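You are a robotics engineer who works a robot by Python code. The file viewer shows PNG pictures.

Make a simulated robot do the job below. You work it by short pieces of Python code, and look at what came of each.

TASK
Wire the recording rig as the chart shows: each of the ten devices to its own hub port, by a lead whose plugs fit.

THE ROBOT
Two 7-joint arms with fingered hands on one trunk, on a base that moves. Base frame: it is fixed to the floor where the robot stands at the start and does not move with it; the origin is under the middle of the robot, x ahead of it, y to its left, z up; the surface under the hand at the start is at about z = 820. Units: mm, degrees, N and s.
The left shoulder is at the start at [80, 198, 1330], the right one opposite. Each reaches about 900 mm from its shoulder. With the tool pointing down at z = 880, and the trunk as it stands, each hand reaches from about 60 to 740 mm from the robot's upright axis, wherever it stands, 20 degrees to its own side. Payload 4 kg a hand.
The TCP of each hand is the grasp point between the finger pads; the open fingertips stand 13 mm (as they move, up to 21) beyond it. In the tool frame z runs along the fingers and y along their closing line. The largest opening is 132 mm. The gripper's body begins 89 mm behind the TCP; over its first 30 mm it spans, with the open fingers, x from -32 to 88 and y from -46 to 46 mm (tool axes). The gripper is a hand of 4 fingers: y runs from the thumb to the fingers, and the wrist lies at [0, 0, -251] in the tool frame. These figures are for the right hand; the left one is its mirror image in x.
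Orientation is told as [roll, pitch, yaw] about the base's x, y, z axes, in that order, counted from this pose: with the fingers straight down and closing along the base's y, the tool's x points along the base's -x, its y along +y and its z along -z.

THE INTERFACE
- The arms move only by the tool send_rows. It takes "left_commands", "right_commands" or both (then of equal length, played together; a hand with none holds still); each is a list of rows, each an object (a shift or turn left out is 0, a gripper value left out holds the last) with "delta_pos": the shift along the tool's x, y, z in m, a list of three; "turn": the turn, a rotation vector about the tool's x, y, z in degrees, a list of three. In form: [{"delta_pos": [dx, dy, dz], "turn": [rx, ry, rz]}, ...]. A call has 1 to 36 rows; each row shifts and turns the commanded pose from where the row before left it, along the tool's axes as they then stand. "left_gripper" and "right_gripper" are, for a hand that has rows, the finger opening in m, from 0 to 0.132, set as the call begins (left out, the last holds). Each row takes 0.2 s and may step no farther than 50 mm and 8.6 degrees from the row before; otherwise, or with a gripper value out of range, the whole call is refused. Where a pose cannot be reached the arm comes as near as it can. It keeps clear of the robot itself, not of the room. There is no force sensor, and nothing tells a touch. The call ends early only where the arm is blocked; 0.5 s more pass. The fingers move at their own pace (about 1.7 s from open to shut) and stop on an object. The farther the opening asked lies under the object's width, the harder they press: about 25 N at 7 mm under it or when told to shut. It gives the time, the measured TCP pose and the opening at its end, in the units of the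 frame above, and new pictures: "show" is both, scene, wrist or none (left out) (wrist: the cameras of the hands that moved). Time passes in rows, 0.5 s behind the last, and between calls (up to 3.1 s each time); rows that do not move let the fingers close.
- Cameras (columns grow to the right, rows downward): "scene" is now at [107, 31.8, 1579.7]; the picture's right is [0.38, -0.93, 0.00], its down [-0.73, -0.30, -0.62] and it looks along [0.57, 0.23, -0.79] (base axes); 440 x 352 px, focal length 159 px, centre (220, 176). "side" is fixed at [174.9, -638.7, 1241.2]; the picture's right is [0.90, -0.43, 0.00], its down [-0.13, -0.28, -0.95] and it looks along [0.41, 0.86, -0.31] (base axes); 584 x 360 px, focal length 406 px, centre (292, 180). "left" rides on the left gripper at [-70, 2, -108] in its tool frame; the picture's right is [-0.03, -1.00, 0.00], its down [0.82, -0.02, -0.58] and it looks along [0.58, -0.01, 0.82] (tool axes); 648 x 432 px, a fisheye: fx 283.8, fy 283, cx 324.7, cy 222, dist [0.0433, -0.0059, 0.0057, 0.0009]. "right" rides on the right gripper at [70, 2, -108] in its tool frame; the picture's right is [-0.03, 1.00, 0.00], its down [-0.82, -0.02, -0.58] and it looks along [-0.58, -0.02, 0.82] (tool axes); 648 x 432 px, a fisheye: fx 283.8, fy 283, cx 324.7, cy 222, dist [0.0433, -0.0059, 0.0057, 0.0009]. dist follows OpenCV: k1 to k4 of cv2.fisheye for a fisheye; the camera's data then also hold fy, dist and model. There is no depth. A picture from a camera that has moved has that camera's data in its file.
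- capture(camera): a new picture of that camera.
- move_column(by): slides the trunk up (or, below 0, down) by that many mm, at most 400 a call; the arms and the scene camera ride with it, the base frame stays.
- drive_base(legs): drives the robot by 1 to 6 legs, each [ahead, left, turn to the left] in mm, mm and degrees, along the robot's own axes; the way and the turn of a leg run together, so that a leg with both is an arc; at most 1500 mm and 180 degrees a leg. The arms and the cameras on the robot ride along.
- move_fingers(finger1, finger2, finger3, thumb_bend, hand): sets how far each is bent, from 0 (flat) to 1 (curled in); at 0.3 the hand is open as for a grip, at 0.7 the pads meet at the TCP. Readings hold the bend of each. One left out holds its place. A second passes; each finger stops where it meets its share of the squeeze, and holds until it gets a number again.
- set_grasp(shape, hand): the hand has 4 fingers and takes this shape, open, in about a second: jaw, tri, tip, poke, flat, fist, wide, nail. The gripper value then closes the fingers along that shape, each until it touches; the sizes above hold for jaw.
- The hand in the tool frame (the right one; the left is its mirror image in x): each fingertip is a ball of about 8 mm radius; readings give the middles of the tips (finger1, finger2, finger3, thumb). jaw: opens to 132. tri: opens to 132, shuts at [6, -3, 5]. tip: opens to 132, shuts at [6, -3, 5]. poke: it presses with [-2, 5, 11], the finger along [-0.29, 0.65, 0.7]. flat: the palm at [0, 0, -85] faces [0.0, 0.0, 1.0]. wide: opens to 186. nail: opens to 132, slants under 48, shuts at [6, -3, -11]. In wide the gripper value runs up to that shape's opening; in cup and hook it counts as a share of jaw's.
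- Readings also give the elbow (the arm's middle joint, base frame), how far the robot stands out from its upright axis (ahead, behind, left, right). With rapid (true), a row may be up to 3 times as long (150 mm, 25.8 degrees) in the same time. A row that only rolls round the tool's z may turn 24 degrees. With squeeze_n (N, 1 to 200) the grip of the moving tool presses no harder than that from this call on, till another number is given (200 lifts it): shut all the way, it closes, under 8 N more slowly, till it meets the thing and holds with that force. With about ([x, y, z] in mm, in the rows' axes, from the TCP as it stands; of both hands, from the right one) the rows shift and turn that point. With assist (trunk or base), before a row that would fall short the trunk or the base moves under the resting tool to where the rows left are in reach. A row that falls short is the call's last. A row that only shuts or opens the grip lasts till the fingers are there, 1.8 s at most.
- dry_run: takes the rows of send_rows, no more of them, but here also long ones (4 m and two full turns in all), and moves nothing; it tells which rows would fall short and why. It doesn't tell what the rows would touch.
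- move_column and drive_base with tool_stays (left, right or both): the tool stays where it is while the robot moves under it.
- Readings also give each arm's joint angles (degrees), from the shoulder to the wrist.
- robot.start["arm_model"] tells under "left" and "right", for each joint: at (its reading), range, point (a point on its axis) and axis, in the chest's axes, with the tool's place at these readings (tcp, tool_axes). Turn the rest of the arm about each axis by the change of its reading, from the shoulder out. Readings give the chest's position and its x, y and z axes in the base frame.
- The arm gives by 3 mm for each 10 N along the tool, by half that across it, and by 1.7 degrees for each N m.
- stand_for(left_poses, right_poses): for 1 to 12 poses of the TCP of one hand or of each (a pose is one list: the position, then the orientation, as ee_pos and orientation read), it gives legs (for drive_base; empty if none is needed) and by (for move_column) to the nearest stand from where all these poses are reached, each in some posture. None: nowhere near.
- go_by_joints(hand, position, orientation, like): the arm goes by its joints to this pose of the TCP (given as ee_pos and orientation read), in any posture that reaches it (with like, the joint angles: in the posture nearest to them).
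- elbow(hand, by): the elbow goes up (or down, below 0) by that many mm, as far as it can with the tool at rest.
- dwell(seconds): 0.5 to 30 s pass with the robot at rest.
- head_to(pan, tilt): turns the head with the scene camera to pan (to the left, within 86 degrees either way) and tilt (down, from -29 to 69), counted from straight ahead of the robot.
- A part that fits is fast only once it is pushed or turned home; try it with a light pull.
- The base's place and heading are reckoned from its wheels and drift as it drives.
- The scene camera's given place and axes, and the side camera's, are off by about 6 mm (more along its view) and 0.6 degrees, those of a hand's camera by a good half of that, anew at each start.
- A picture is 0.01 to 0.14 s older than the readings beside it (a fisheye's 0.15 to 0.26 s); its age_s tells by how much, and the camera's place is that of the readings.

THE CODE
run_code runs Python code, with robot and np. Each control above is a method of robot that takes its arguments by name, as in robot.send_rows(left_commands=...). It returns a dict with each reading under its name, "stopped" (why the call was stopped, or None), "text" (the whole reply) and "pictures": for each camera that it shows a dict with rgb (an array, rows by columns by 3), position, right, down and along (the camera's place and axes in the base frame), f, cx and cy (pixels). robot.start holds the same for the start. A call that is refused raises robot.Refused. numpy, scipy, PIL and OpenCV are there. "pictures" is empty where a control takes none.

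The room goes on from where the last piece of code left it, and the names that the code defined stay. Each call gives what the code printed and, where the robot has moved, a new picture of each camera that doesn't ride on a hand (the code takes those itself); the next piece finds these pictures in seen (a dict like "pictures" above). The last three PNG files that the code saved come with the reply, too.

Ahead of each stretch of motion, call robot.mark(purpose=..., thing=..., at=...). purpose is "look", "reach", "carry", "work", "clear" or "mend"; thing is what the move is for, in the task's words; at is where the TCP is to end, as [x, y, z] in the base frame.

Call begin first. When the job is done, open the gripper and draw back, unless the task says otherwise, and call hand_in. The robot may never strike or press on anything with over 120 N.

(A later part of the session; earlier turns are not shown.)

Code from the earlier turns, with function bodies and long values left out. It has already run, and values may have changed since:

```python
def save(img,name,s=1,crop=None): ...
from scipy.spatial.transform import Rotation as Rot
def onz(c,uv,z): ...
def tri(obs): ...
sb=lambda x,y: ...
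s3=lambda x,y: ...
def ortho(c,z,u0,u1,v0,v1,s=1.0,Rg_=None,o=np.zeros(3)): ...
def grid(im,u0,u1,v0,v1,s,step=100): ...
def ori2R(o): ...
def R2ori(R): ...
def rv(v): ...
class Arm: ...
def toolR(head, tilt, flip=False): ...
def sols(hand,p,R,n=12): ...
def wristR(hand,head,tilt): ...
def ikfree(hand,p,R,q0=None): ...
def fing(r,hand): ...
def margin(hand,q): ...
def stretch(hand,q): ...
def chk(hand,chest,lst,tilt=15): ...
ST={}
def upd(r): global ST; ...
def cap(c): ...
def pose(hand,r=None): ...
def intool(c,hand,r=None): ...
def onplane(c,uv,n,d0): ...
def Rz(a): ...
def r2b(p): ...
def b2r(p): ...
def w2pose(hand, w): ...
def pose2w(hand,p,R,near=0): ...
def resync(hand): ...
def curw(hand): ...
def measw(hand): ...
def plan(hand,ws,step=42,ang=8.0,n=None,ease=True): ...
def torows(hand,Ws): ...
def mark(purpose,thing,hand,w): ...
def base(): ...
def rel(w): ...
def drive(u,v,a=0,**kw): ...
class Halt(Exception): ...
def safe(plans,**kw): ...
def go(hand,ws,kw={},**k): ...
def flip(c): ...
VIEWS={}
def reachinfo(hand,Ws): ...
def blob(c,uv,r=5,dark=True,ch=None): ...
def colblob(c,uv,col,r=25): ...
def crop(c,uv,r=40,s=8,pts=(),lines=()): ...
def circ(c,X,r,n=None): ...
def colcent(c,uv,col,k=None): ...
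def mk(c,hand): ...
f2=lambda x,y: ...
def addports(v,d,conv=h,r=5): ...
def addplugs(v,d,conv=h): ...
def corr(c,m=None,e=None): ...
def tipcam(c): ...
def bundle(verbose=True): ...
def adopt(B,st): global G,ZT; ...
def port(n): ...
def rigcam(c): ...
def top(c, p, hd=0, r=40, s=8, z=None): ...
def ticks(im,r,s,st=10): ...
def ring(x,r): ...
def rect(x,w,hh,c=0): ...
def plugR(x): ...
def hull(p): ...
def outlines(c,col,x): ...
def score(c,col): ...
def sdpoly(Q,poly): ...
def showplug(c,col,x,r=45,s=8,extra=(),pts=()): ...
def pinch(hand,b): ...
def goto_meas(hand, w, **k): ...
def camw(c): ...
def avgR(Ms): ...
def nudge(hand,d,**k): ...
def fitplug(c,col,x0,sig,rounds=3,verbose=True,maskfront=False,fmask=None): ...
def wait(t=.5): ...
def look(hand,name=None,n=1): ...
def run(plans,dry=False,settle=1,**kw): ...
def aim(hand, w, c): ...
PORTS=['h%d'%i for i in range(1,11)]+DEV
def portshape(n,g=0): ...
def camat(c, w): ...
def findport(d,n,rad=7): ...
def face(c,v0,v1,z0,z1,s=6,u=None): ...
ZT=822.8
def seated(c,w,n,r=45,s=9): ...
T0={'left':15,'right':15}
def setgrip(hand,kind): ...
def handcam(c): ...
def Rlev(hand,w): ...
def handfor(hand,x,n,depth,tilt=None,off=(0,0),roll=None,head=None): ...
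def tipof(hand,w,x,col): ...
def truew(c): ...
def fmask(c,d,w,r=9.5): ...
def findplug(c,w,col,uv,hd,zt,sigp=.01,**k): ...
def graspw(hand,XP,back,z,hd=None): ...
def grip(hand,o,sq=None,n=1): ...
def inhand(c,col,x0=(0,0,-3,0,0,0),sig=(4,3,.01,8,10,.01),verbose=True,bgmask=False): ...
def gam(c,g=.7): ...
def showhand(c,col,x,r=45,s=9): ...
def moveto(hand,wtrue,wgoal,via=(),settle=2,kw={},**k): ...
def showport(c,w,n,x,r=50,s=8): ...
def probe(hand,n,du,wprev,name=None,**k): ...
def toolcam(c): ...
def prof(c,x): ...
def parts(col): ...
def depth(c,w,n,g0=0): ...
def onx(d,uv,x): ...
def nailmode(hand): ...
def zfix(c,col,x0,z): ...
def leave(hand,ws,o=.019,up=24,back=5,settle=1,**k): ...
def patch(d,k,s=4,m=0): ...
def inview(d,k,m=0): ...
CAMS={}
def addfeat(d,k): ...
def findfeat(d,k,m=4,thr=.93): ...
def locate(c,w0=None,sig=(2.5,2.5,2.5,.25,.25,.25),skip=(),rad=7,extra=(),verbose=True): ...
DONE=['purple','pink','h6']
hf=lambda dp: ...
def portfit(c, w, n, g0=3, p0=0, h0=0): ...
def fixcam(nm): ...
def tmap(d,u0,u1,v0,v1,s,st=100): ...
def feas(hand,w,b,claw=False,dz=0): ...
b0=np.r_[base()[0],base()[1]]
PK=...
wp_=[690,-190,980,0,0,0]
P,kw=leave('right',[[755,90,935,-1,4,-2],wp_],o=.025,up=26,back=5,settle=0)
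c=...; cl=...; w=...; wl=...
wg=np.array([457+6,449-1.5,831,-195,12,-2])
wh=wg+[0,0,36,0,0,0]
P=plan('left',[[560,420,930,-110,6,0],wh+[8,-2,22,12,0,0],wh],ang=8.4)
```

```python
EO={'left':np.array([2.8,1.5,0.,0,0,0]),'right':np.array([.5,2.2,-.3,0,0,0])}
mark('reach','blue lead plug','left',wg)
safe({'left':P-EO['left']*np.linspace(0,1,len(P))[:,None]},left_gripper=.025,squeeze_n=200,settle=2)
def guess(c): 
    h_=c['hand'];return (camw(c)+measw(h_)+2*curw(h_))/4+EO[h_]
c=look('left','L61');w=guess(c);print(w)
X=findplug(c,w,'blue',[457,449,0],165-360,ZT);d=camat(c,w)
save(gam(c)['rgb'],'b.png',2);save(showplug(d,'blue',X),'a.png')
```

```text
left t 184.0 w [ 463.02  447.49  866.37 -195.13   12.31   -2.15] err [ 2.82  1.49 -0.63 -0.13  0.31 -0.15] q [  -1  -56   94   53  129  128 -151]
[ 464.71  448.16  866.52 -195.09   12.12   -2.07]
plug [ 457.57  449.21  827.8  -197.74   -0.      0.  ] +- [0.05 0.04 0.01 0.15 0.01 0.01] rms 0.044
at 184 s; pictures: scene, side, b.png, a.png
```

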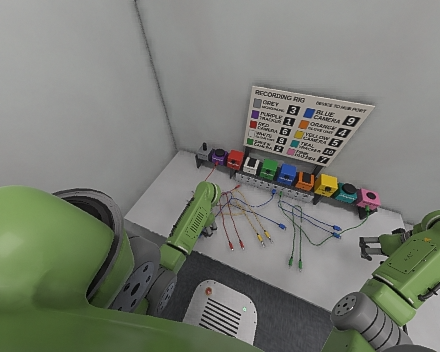

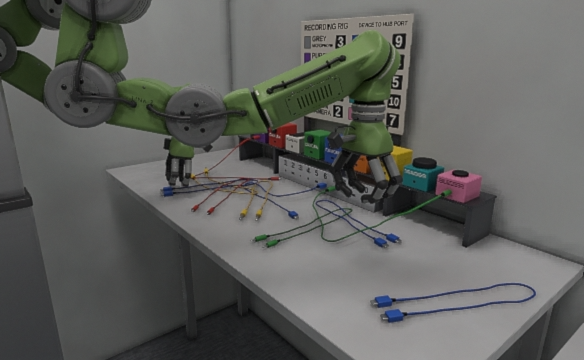

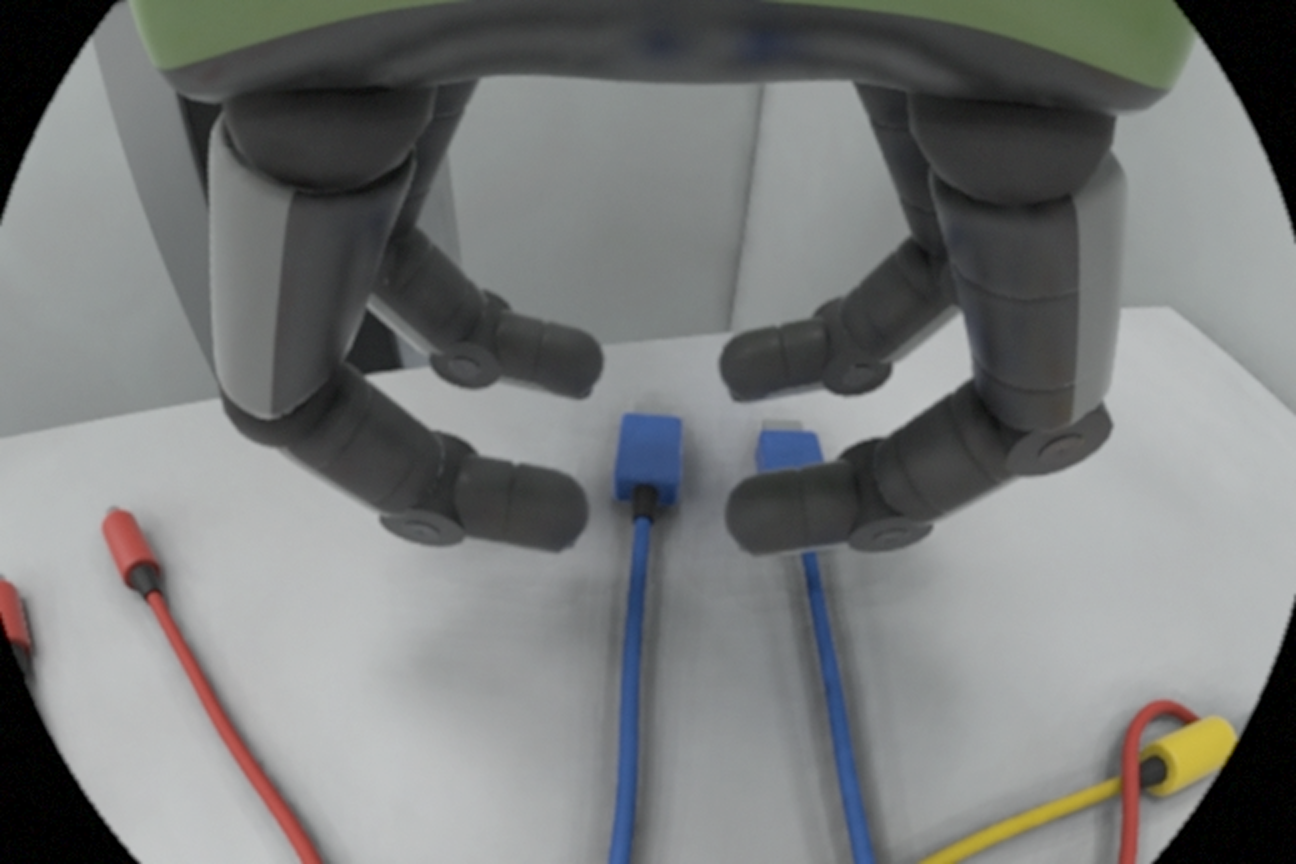

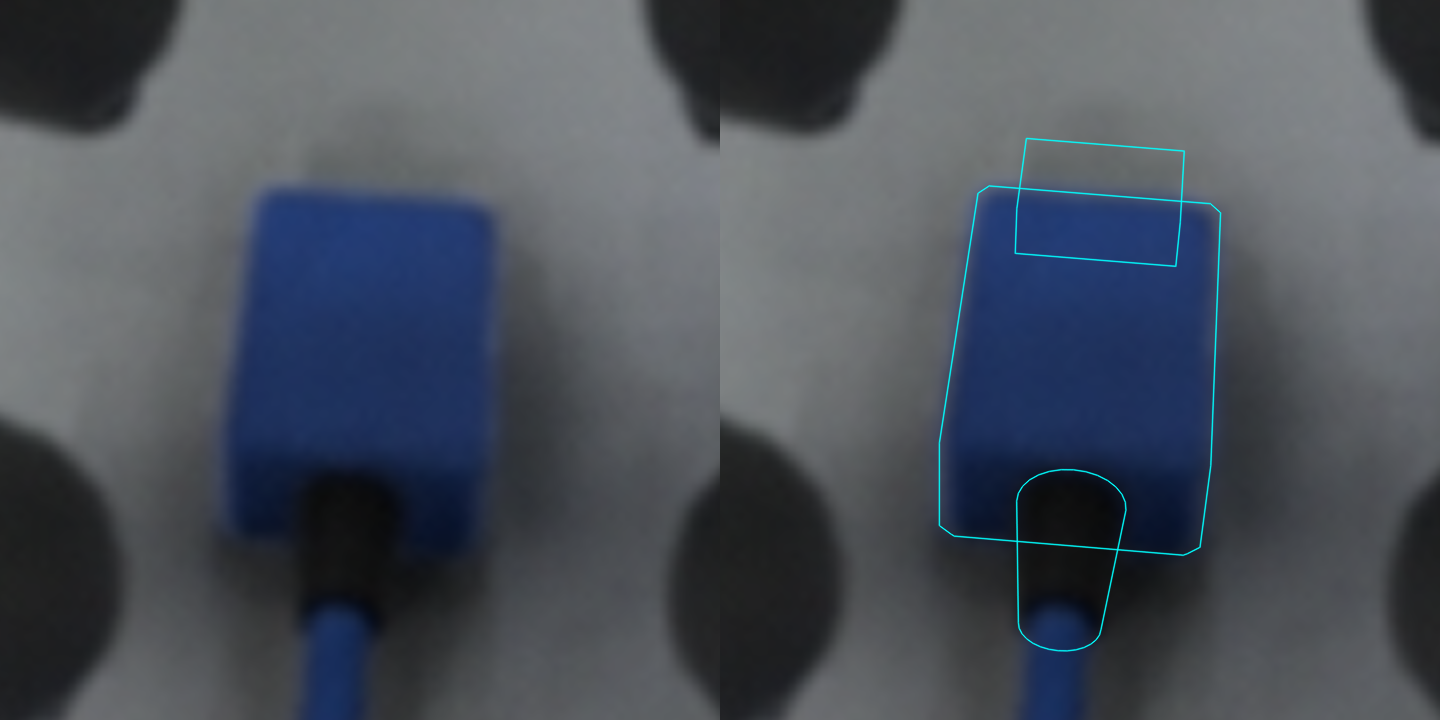

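```python
Xf=fitplug(d,'blue',X,[5,5,5,20,.01,.01],fmask=fmask(c,d,w))
wg=graspw('left',X,6,830.6);wg[5]=-2
moveto('left',w,wg,via=[wg+[0,0,14,0,0,0]],step=12,settle=1)
c=look('left','L62');x=inhand(c,'blue',[6,0,-4,0,0,2],sig=(4,3,3,8,3,3),bgmask=True);print(guess(c)-wg)
save(showhand(c,'blue',x),'a.png');save(gam(c)['rgb'],'b.png',2)
```

```text
plug [ 458.33  448.98  828.65 -197.74   -0.      0.  ] +- [0.22 0.07 0.25 0.14 0.01 0.01] rms 0.042
left t 185.5 w [ 462.29  446.78  834.12 -197.67   11.71   -1.96] err [ 3.51  1.56  3.04 -0.01 -0.17 -0.02] q [  -2  -52   87   54  132  124 -150]
inhand [ 4.21  1.45 -6.4   0.07  0.04  3.08] gap 24.2 tips y 182.7 ctr y 185.8 cord -1 rms 0.043
[-0.01 -0.12  2.26  0.1  -0.2   0.07]
at 185 s; pictures: scene, side, a.png, b.png
```

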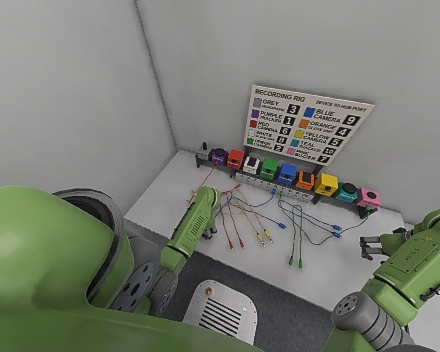

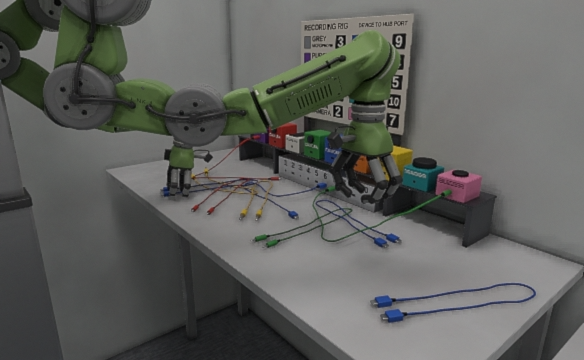

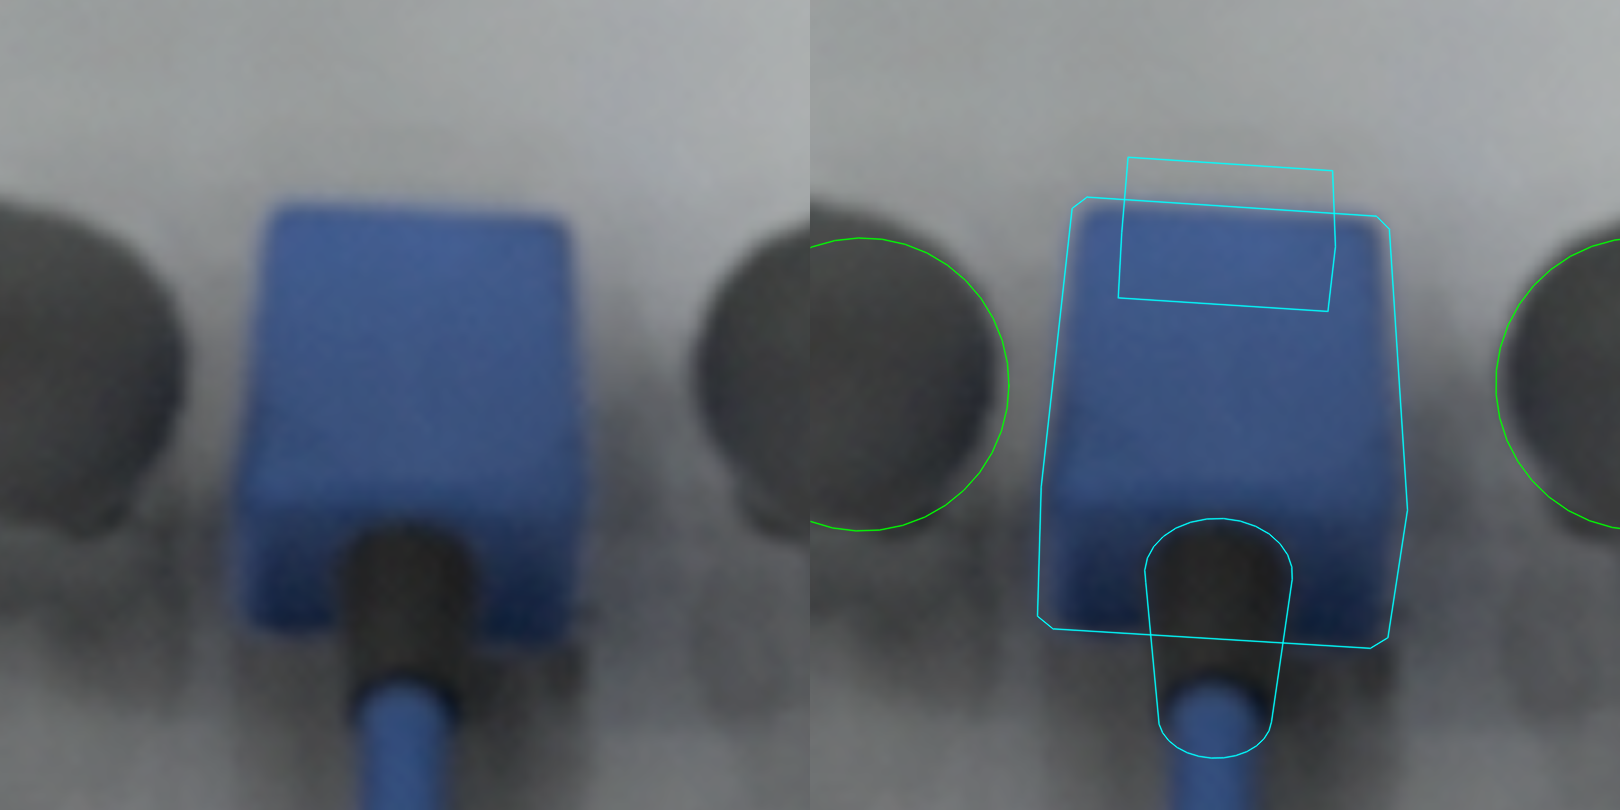

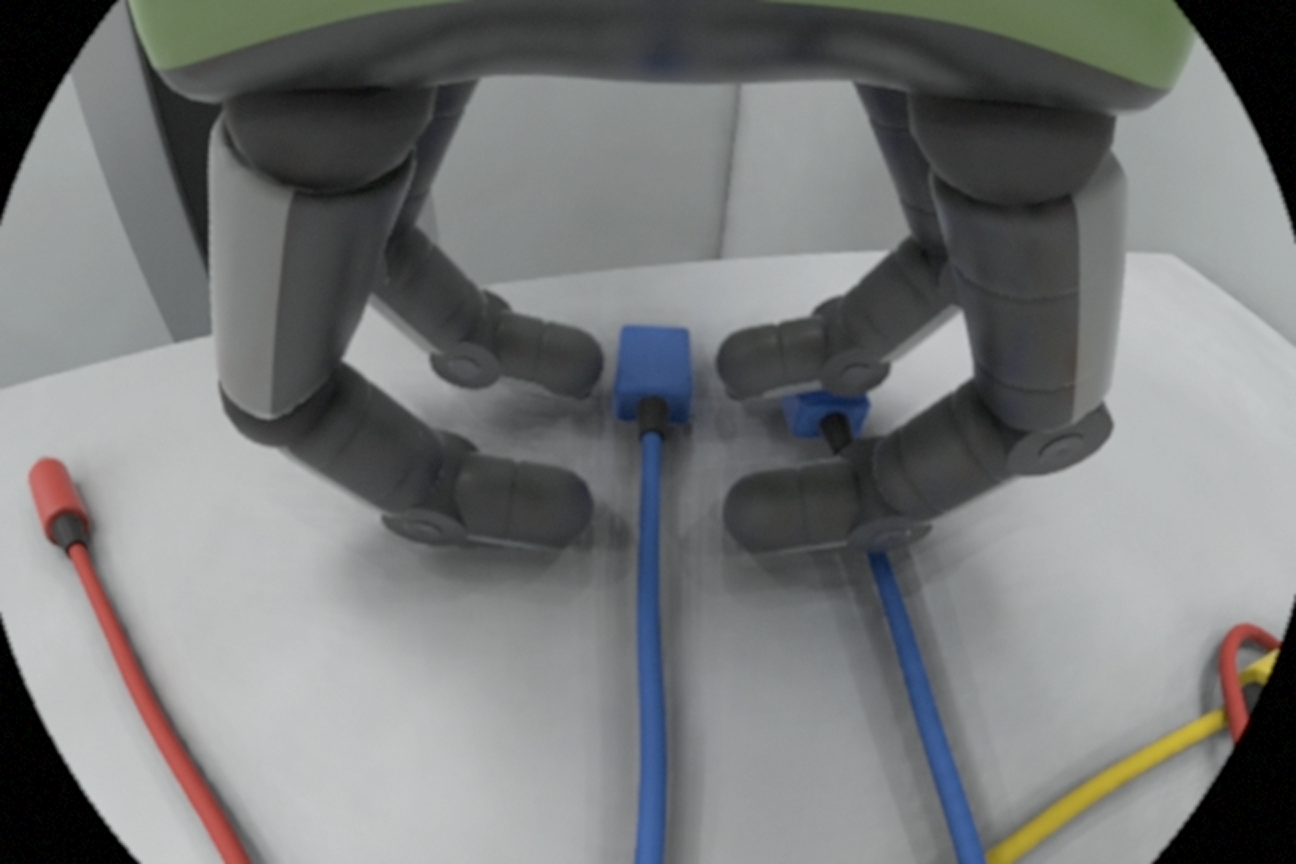

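```python
w0=curw('left');w1=w0+np.r_[Rz(w0[3])[:2,:2]@[-1.5,2.0],0,0,0,0]
safe({'left':np.array([w1]*3)},settle=0,left_gripper=0,squeeze_n=12)
grip('left',0,12)
c=look('left','L63');x=inhand(c,'blue',[5.7,0,-5,0,0,2],sig=(4,3,3,8,3,3),bgmask=True)
save(showhand(c,'blue',x),'a.png');save(gam(c)['rgb'],'b.png',2)
```

```text
left t 186.6 w [ 463.36  443.65  834.59 -197.81   11.6    -1.67] err [ 3.76  0.79  3.51 -0.15 -0.27  0.27] q [  -2  -52   87   55  132  124 -150]
left t 187.5 w [ 463.58  443.65  834.52 -197.45   11.71   -1.86] err [ 3.98  0.79  3.44  0.21 -0.17  0.07] q [  -2  -52   87   55  132  124 -149]
left nail 7.2 [0.76, 0.71, 0.72, 0.87] [[-17.9, 5.9, -11.5], [18.2, 14.6, -11.3], [18.3, -14.1, -10.8], [-18.2, -9.1, -13.0]] None
inhand [ 3.99 -0.71 -5.08 -1.73 -0.23  1.04] gap 14.3 tips y 180.2 ctr y 184.0 cord -1 rms 0.043
at 188 s; pictures: scene, side, a.png, b.png
```

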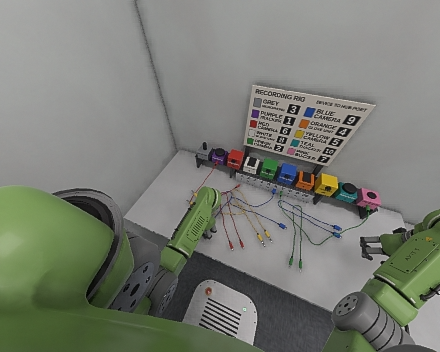

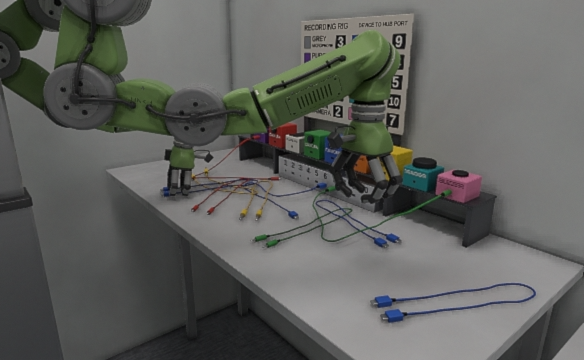

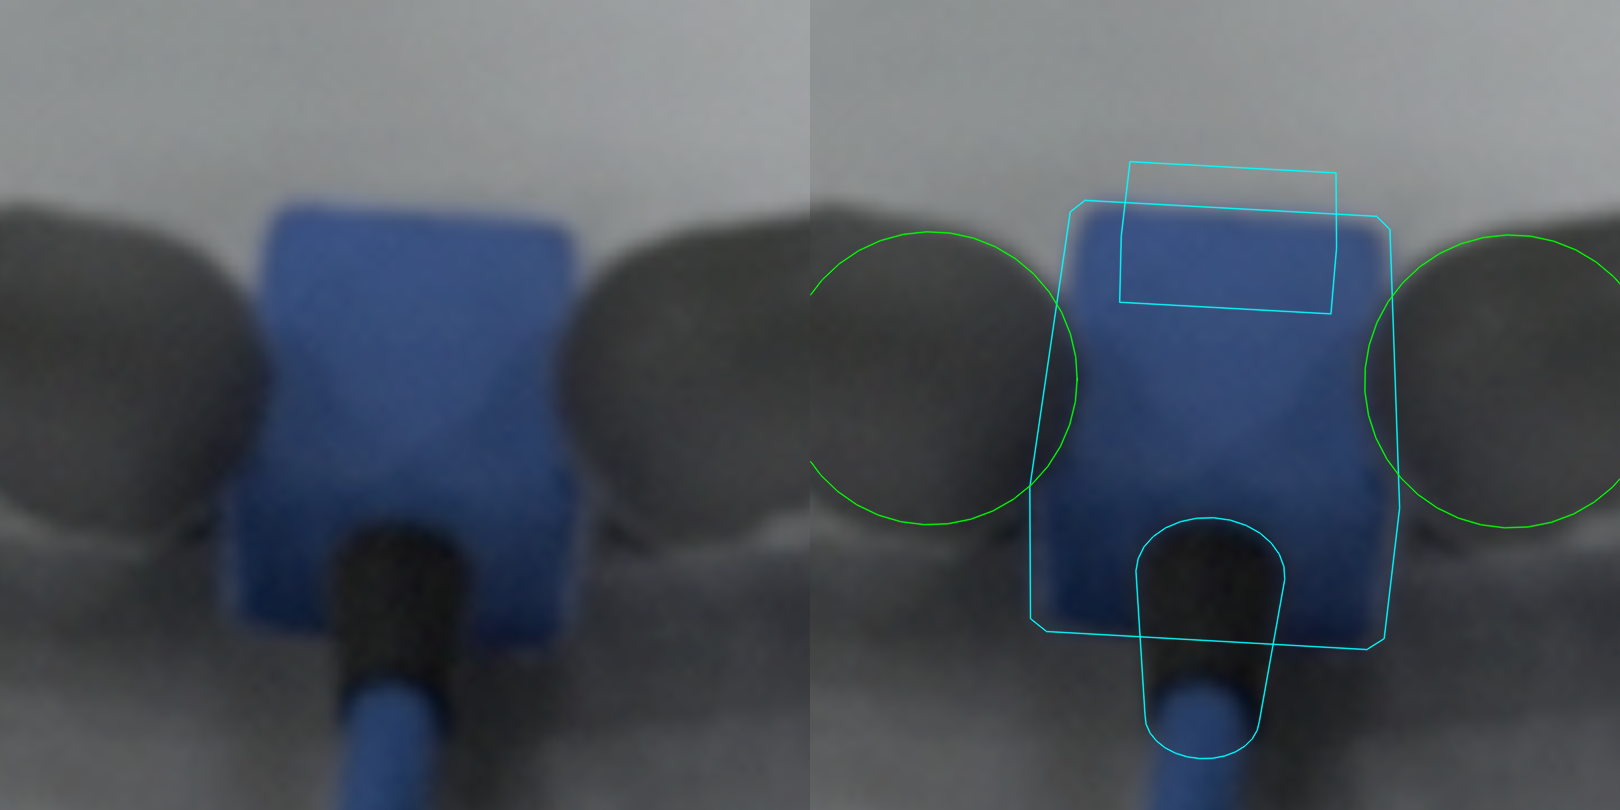

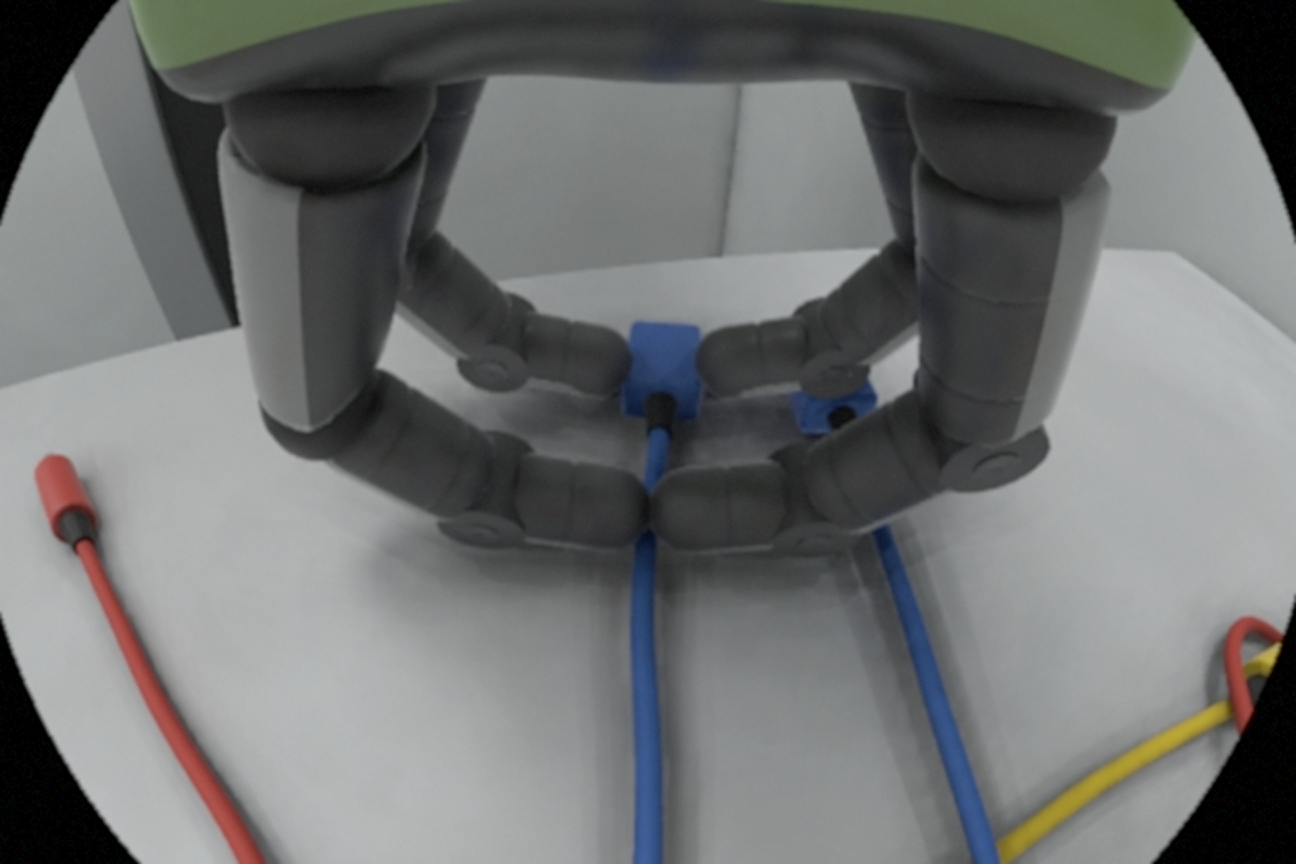

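```python
mark('carry','blue lead plug to hub port 2','left',handfor('left',x,'h2',-8))
w0=curw('left');go('left',[w0+[0,0,27,0,0,0]],step=8,kw=dict(settle=0));fing(ST,'left')
c=look('left','L64');x=inhand(c,'blue',x,sig=(4,3,3,8,5,5))
save(showhand(c,'blue',x),'a.png')
XH=x.copy();wg=handfor('left',XH,'h2',-9);wg[3]=wg[3];print(wg)
P=plan('left',[[470,405,890,-165,12,0],[530,335,915,-100,12,0],[650,315,900,-35,12,0],[755,321,868,-3,12,-1],wg+[0,0,1,0,0,0]],ang=8.4);print(len(P),reachinfo('left',P[::4]).round());print(run({'left':P},dry=True))
```

```text
left t 189.8 w [ 461.87  443.06  858.3  -197.56   12.01   -1.86] err [2.27 0.2  0.22 0.1  0.13 0.08] q [  -2  -55   91   55  129  128 -152]
left nail 5.8 [0.76, 0.71, 0.72, 0.6] [[-17.9, 6.1, -10.9], [18.2, 14.6, -11.3], [18.3, -13.3, -10.7], [-19.8, -8.7, -11.0]] None
inhand [ 5.53 -0.5  -7.33 -0.33 -0.68  7.54] gap 13.6 tips y 180.7 ctr y 185.7 cord 2 rms 0.08
[793.09 323.26 857.88   0.33  12.68  -7.54]
26 [[380.  -2.]
 [372.  -1.]
 [367.  -3.]
 [367.  -5.]
 [385.  -8.]
 [433. -12.]
 [543. -11.]]
every row is in reach
at 190 s; pictures: scene, side, a.png
```

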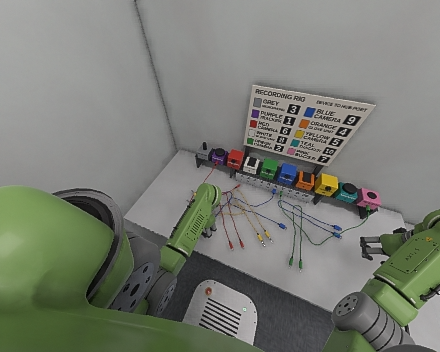

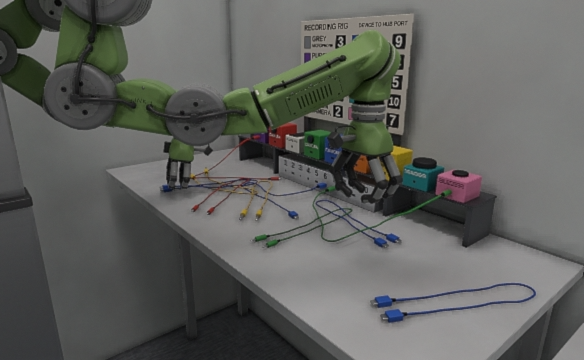

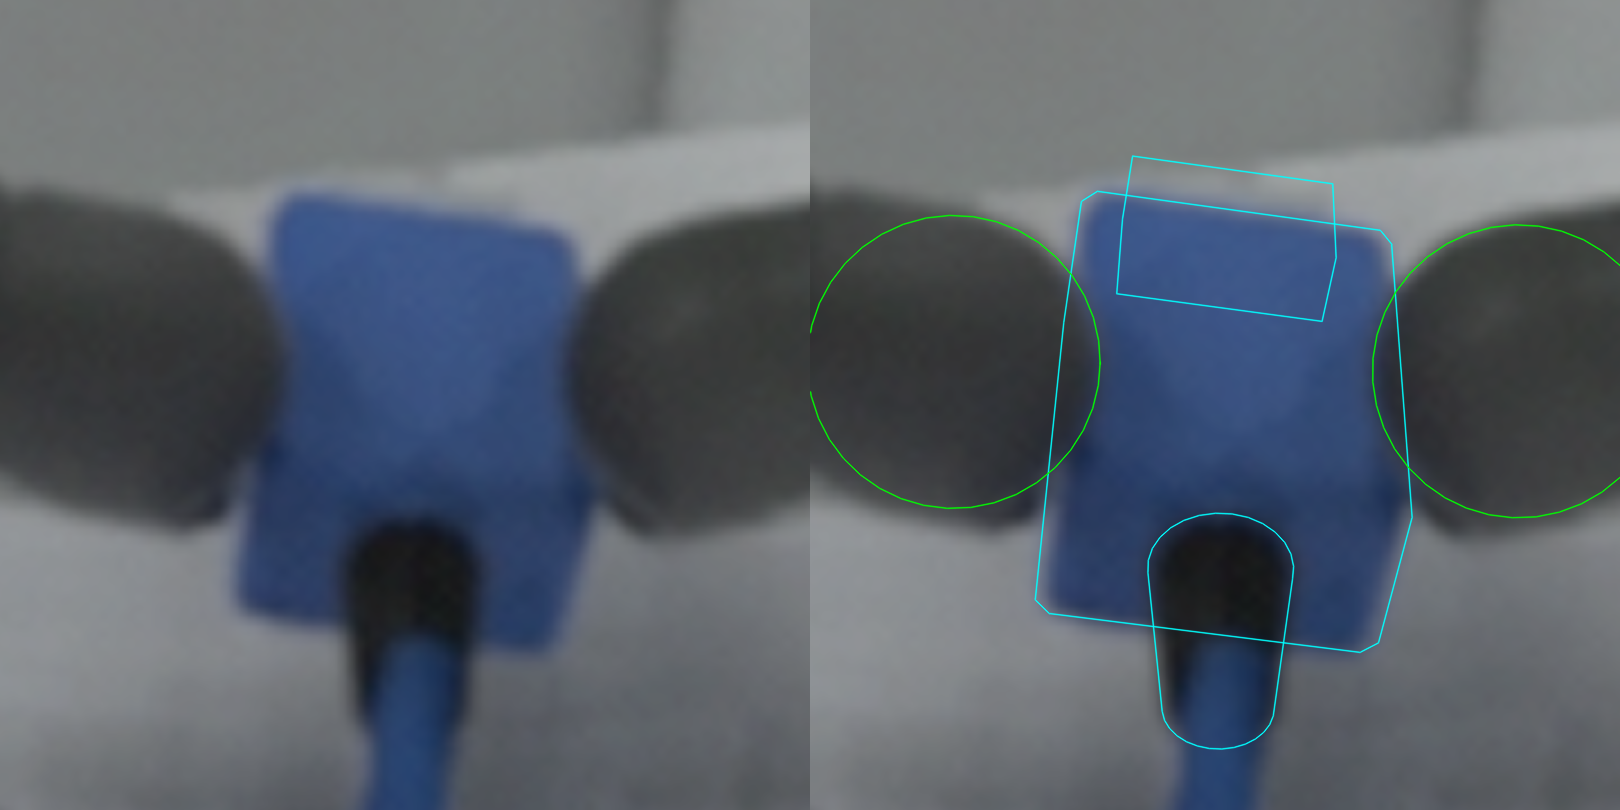

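```python
go('left',[[478,412,866,-172,12,-4]],kw=dict(settle=1));fing(ST,'left')
c=look('left','L65');x=inhand(c,'blue',x,sig=(4,3,3,8,5,5))
save(showhand(c,'blue',x),'a.png');save(gam(c)['rgb'],'b.png',2)
```

```text
left t 191.3 w [ 479.03  412.75  865.88 -172.08   12.03   -3.81] err [ 1.03  0.75 -0.12 -0.08  0.03  0.19] q [  -4  -47   88   54  127  136 -130]
left nail 5.8 [0.76, 0.71, 0.72, 0.6] [[-17.9, 6.1, -10.9], [18.2, 14.6, -11.3], [18.3, -13.3, -10.7], [-19.8, -8.7, -11.0]] None
inhand [ 6.7  -0.52 -8.19 -0.29  0.39  7.66] gap 13.7 tips y 180.6 ctr y 185.7 cord -21 rms 0.047
at 191 s; pictures: scene, side, a.png, b.png
```

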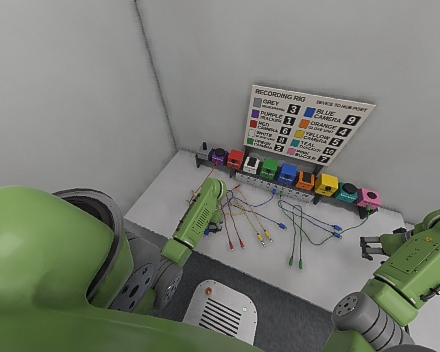

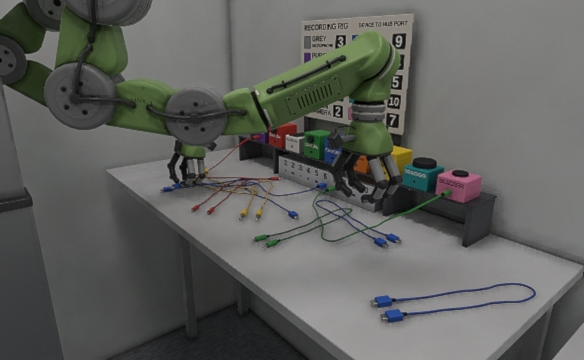

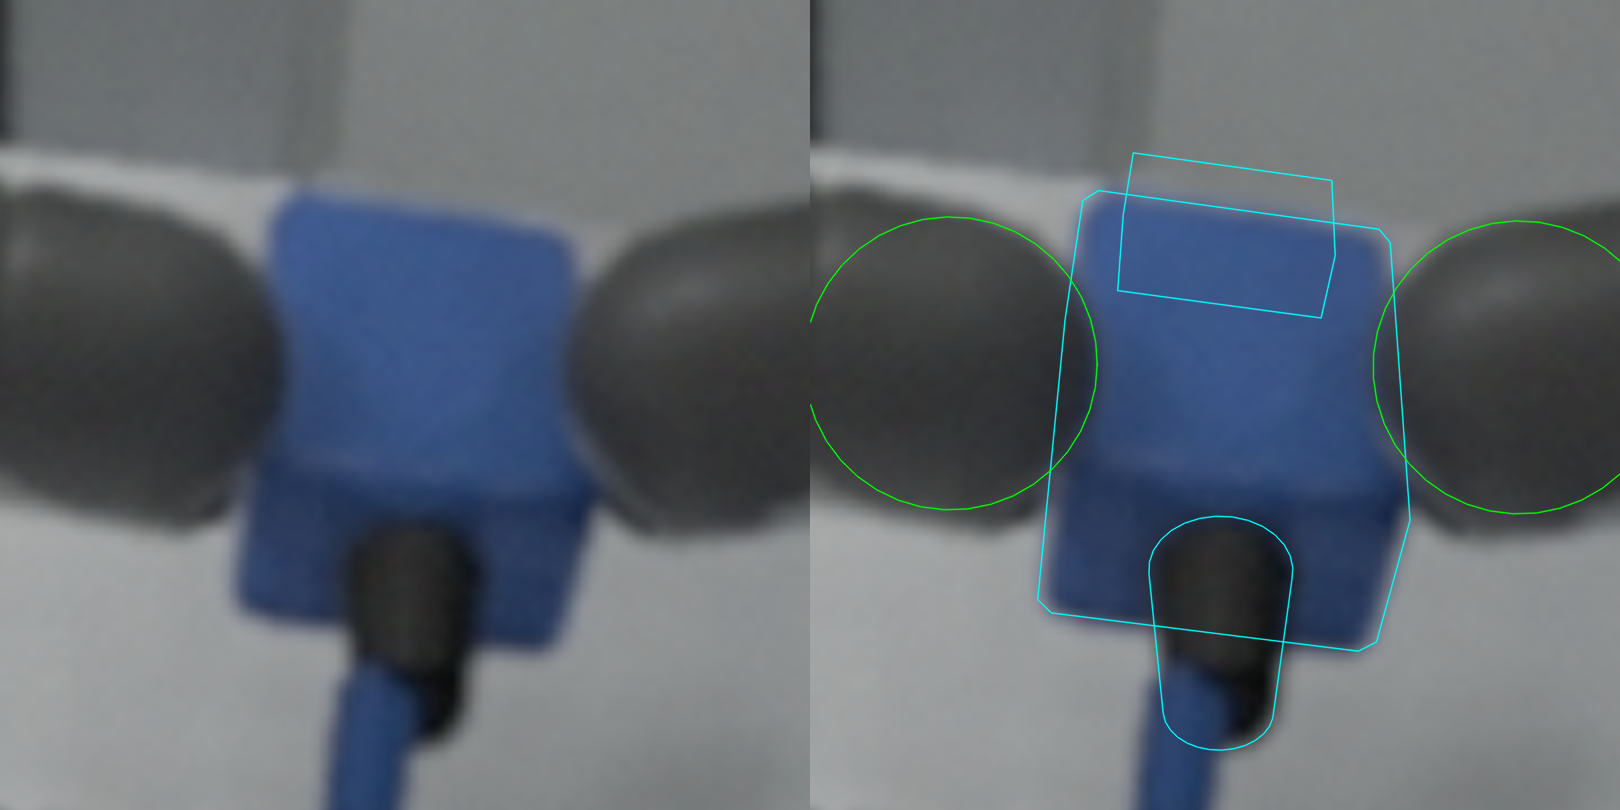

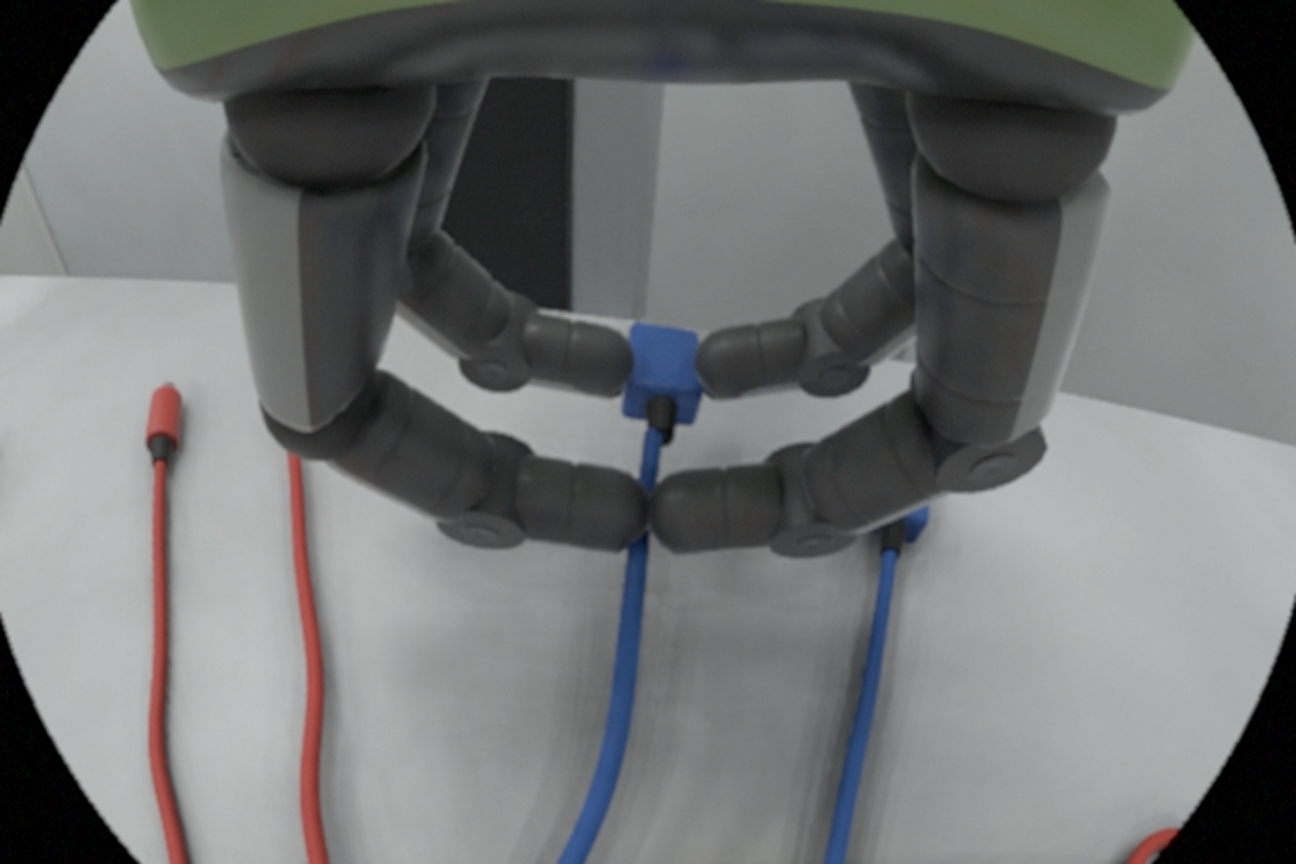

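```python
x=zfix(c,'blue',x,-7);XH=x.copy();wg=handfor('left',XH,'h2',-9);print(wg)
P=plan('left',[[520,365,895,-135,12,-5],[600,320,910,-80,12,-6],[690,312,895,-30,12,-7],[762,321,866,-3,12,-7.5],wg]-EO['left'],ang=8.2);print(len(P),reachinfo('left',P[::4]).round())
safe({'left':P},settle=2)
c=look('left','L66');w=locate(c);x=inhand(c,'blue',XH,sig=(4,3,3,8,5,5));x=zfix(c,'blue',x,-7);fing(ST,'left')
print(tipof('left',w,x,'blue')-port('h2'),w-curw('left'))
save(showport(c,w,'h2',x),'a.png');save(gam(c)['rgb'],'b.png',2)
```

```text
inhand [ 5.15 -0.51 -7.   -0.46 -0.5   6.78] gap 13.7 tips y 180.6 ctr y 185.7 cord -20 rms 0.05
[793.5  323.13 857.59   0.46  12.5   -6.78]
23 [[398.  -4.]
 [409.  -5.]
 [421.  -5.]
 [433.  -6.]
 [456.  -7.]
 [507.  -9.]]
left t 196.8 w [792.38 323.08 856.48   0.25  12.29  -6.84] err [ 1.68  1.45 -1.12 -0.2  -0.21 -0.06] q [ -9  20  20  61 151 106  67]
loc [794.18 324.5  857.92   0.04  12.44  -6.9 ] +- [0.34 0.09 0.22] vs read [1.03 3.28 2.03] h2:0.2 h8:0.1 h9:0.0 d1:0.4 d2:0.1 d3:0.0 d6:0.0 d7:0.2 d8:0.3
inhand [ 5.65 -0.32 -8.9   0.55 -0.53  5.1 ] gap 13.0 tips y 181.7 ctr y 188.1 cord 1 rms 0.042
inhand [ 3.2  -0.27 -7.    0.53 -1.7   4.74] gap 12.9 tips y 181.7 ctr y 188.2 cord 1 rms 0.051
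left nail 3.1 [0.76, 0.71, 0.72, 0.6] [[-18.1, 5.4, -10.4], [18.3, 14.7, -9.7], [18.6, -13.7, -10.0], [-18.2, -9.5, -9.6]] None
[-10.29   1.7   -0.22] [ 3.49  2.87  0.33 -0.41 -0.06 -0.12]
at 197 s; pictures: scene, side, a.png, b.png
```

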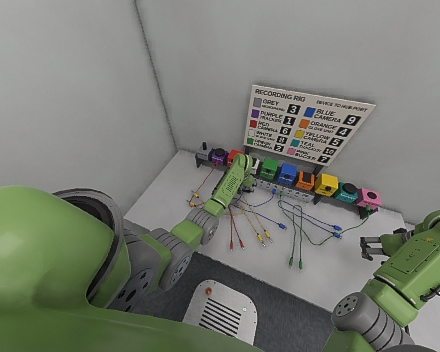

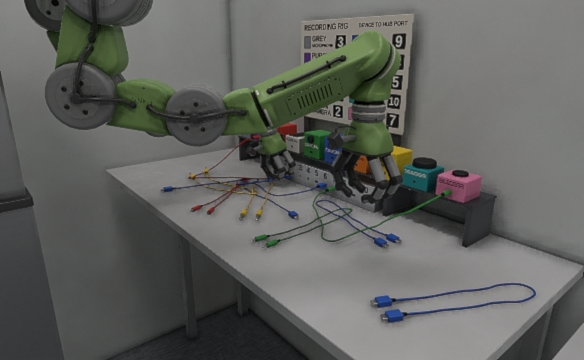

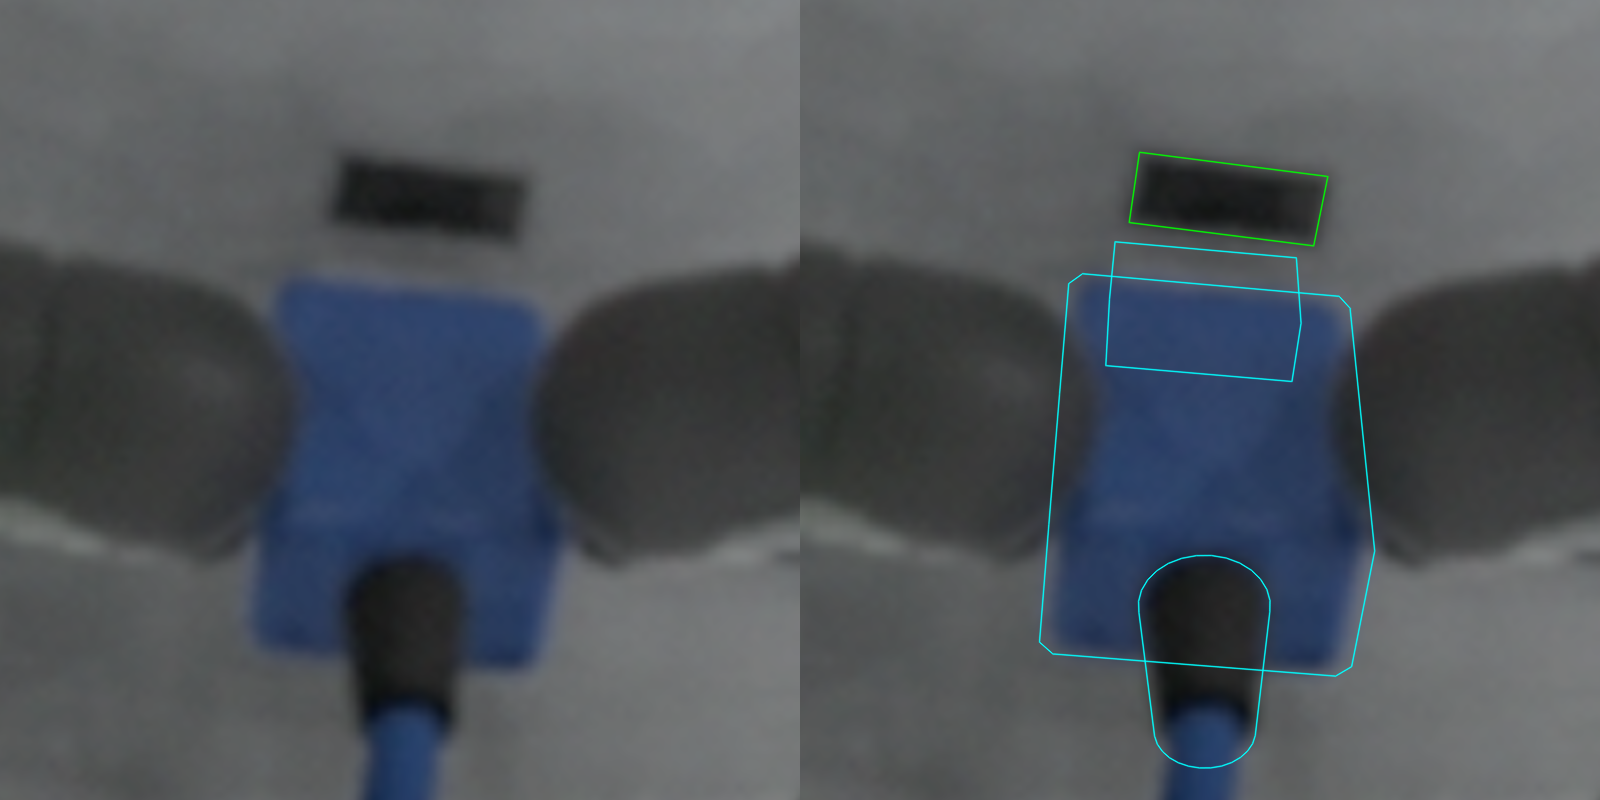

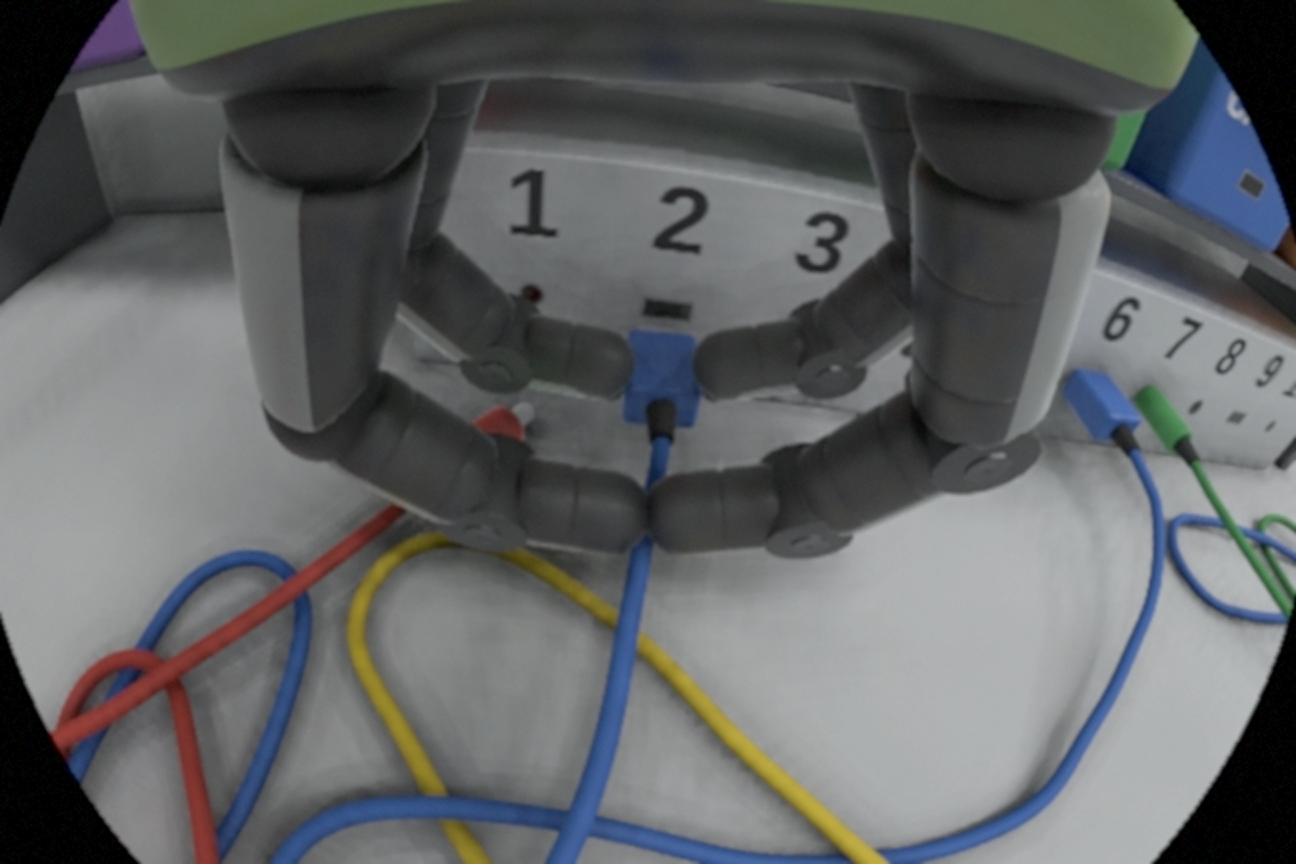

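```python
x=zfix(c,'blue',x,-8.2);XH=x.copy();XH[4]-=.5
hf=lambda dp:handfor('left',XH,'h2',dp);print(hf(0),tipof('left',w,XH,'blue')-port('h2'))
mark('work','blue lead plug into hub port 2','left',hf(8))
moveto('left',w,hf(4.5),via=[hf(-4),hf(-1.5)],step=3,settle=1)
wp=w;c=look('left','L67');w=locate(c,skip=['h2']);x=zfix(c,'blue',x,-8.2)
print(tipof('left',w,x,'blue')-port('h2'),w-hf(4.5));X_=portfit(c,w,'h2',4)
save(showport(c,w,'h2',x),'a.png')
```

```text
inhand [ 4.74 -0.31 -8.2   0.47 -1.01  4.85] gap 13.0 tips y 181.7 ctr y 188.2 cord 1 rms 0.043
[802.77 322.88 858.8   -0.47  13.51  -4.85] [-8.74  1.51 -1.32]
left t 198.7 w [801.49 321.38 853.93  -0.09  13.05  -4.87] err [-2.29  1.37 -4.54 -0.03 -0.52 -0.14] q [-10  22  18  58 150 103  68]
loc [802.17 323.05 854.1   -0.46  13.01  -4.9 ] +- [0.37 0.1  0.19] vs read [ 0.4   1.85 -0.09] h8:0.1 d1:0.2 d2:0.2 d3:0.2 d6:0.0 d7:0.2 d8:0.2
inhand [ 1.07 -0.57 -8.2   0.39  6.81  2.51] gap 13.0 tips y 180.9 ctr y 193.0 cord 15 rms 0.059
[-4.54  0.15 -1.93] [-5.1   0.17 -4.7   0.01 -0.49 -0.05]
h2 gap 12.3 off [ 1.16 -1.35] yaw,pitch,roll [ 2.3  8.4 -2.6]
at 199 s; pictures: scene, side, a.png
```

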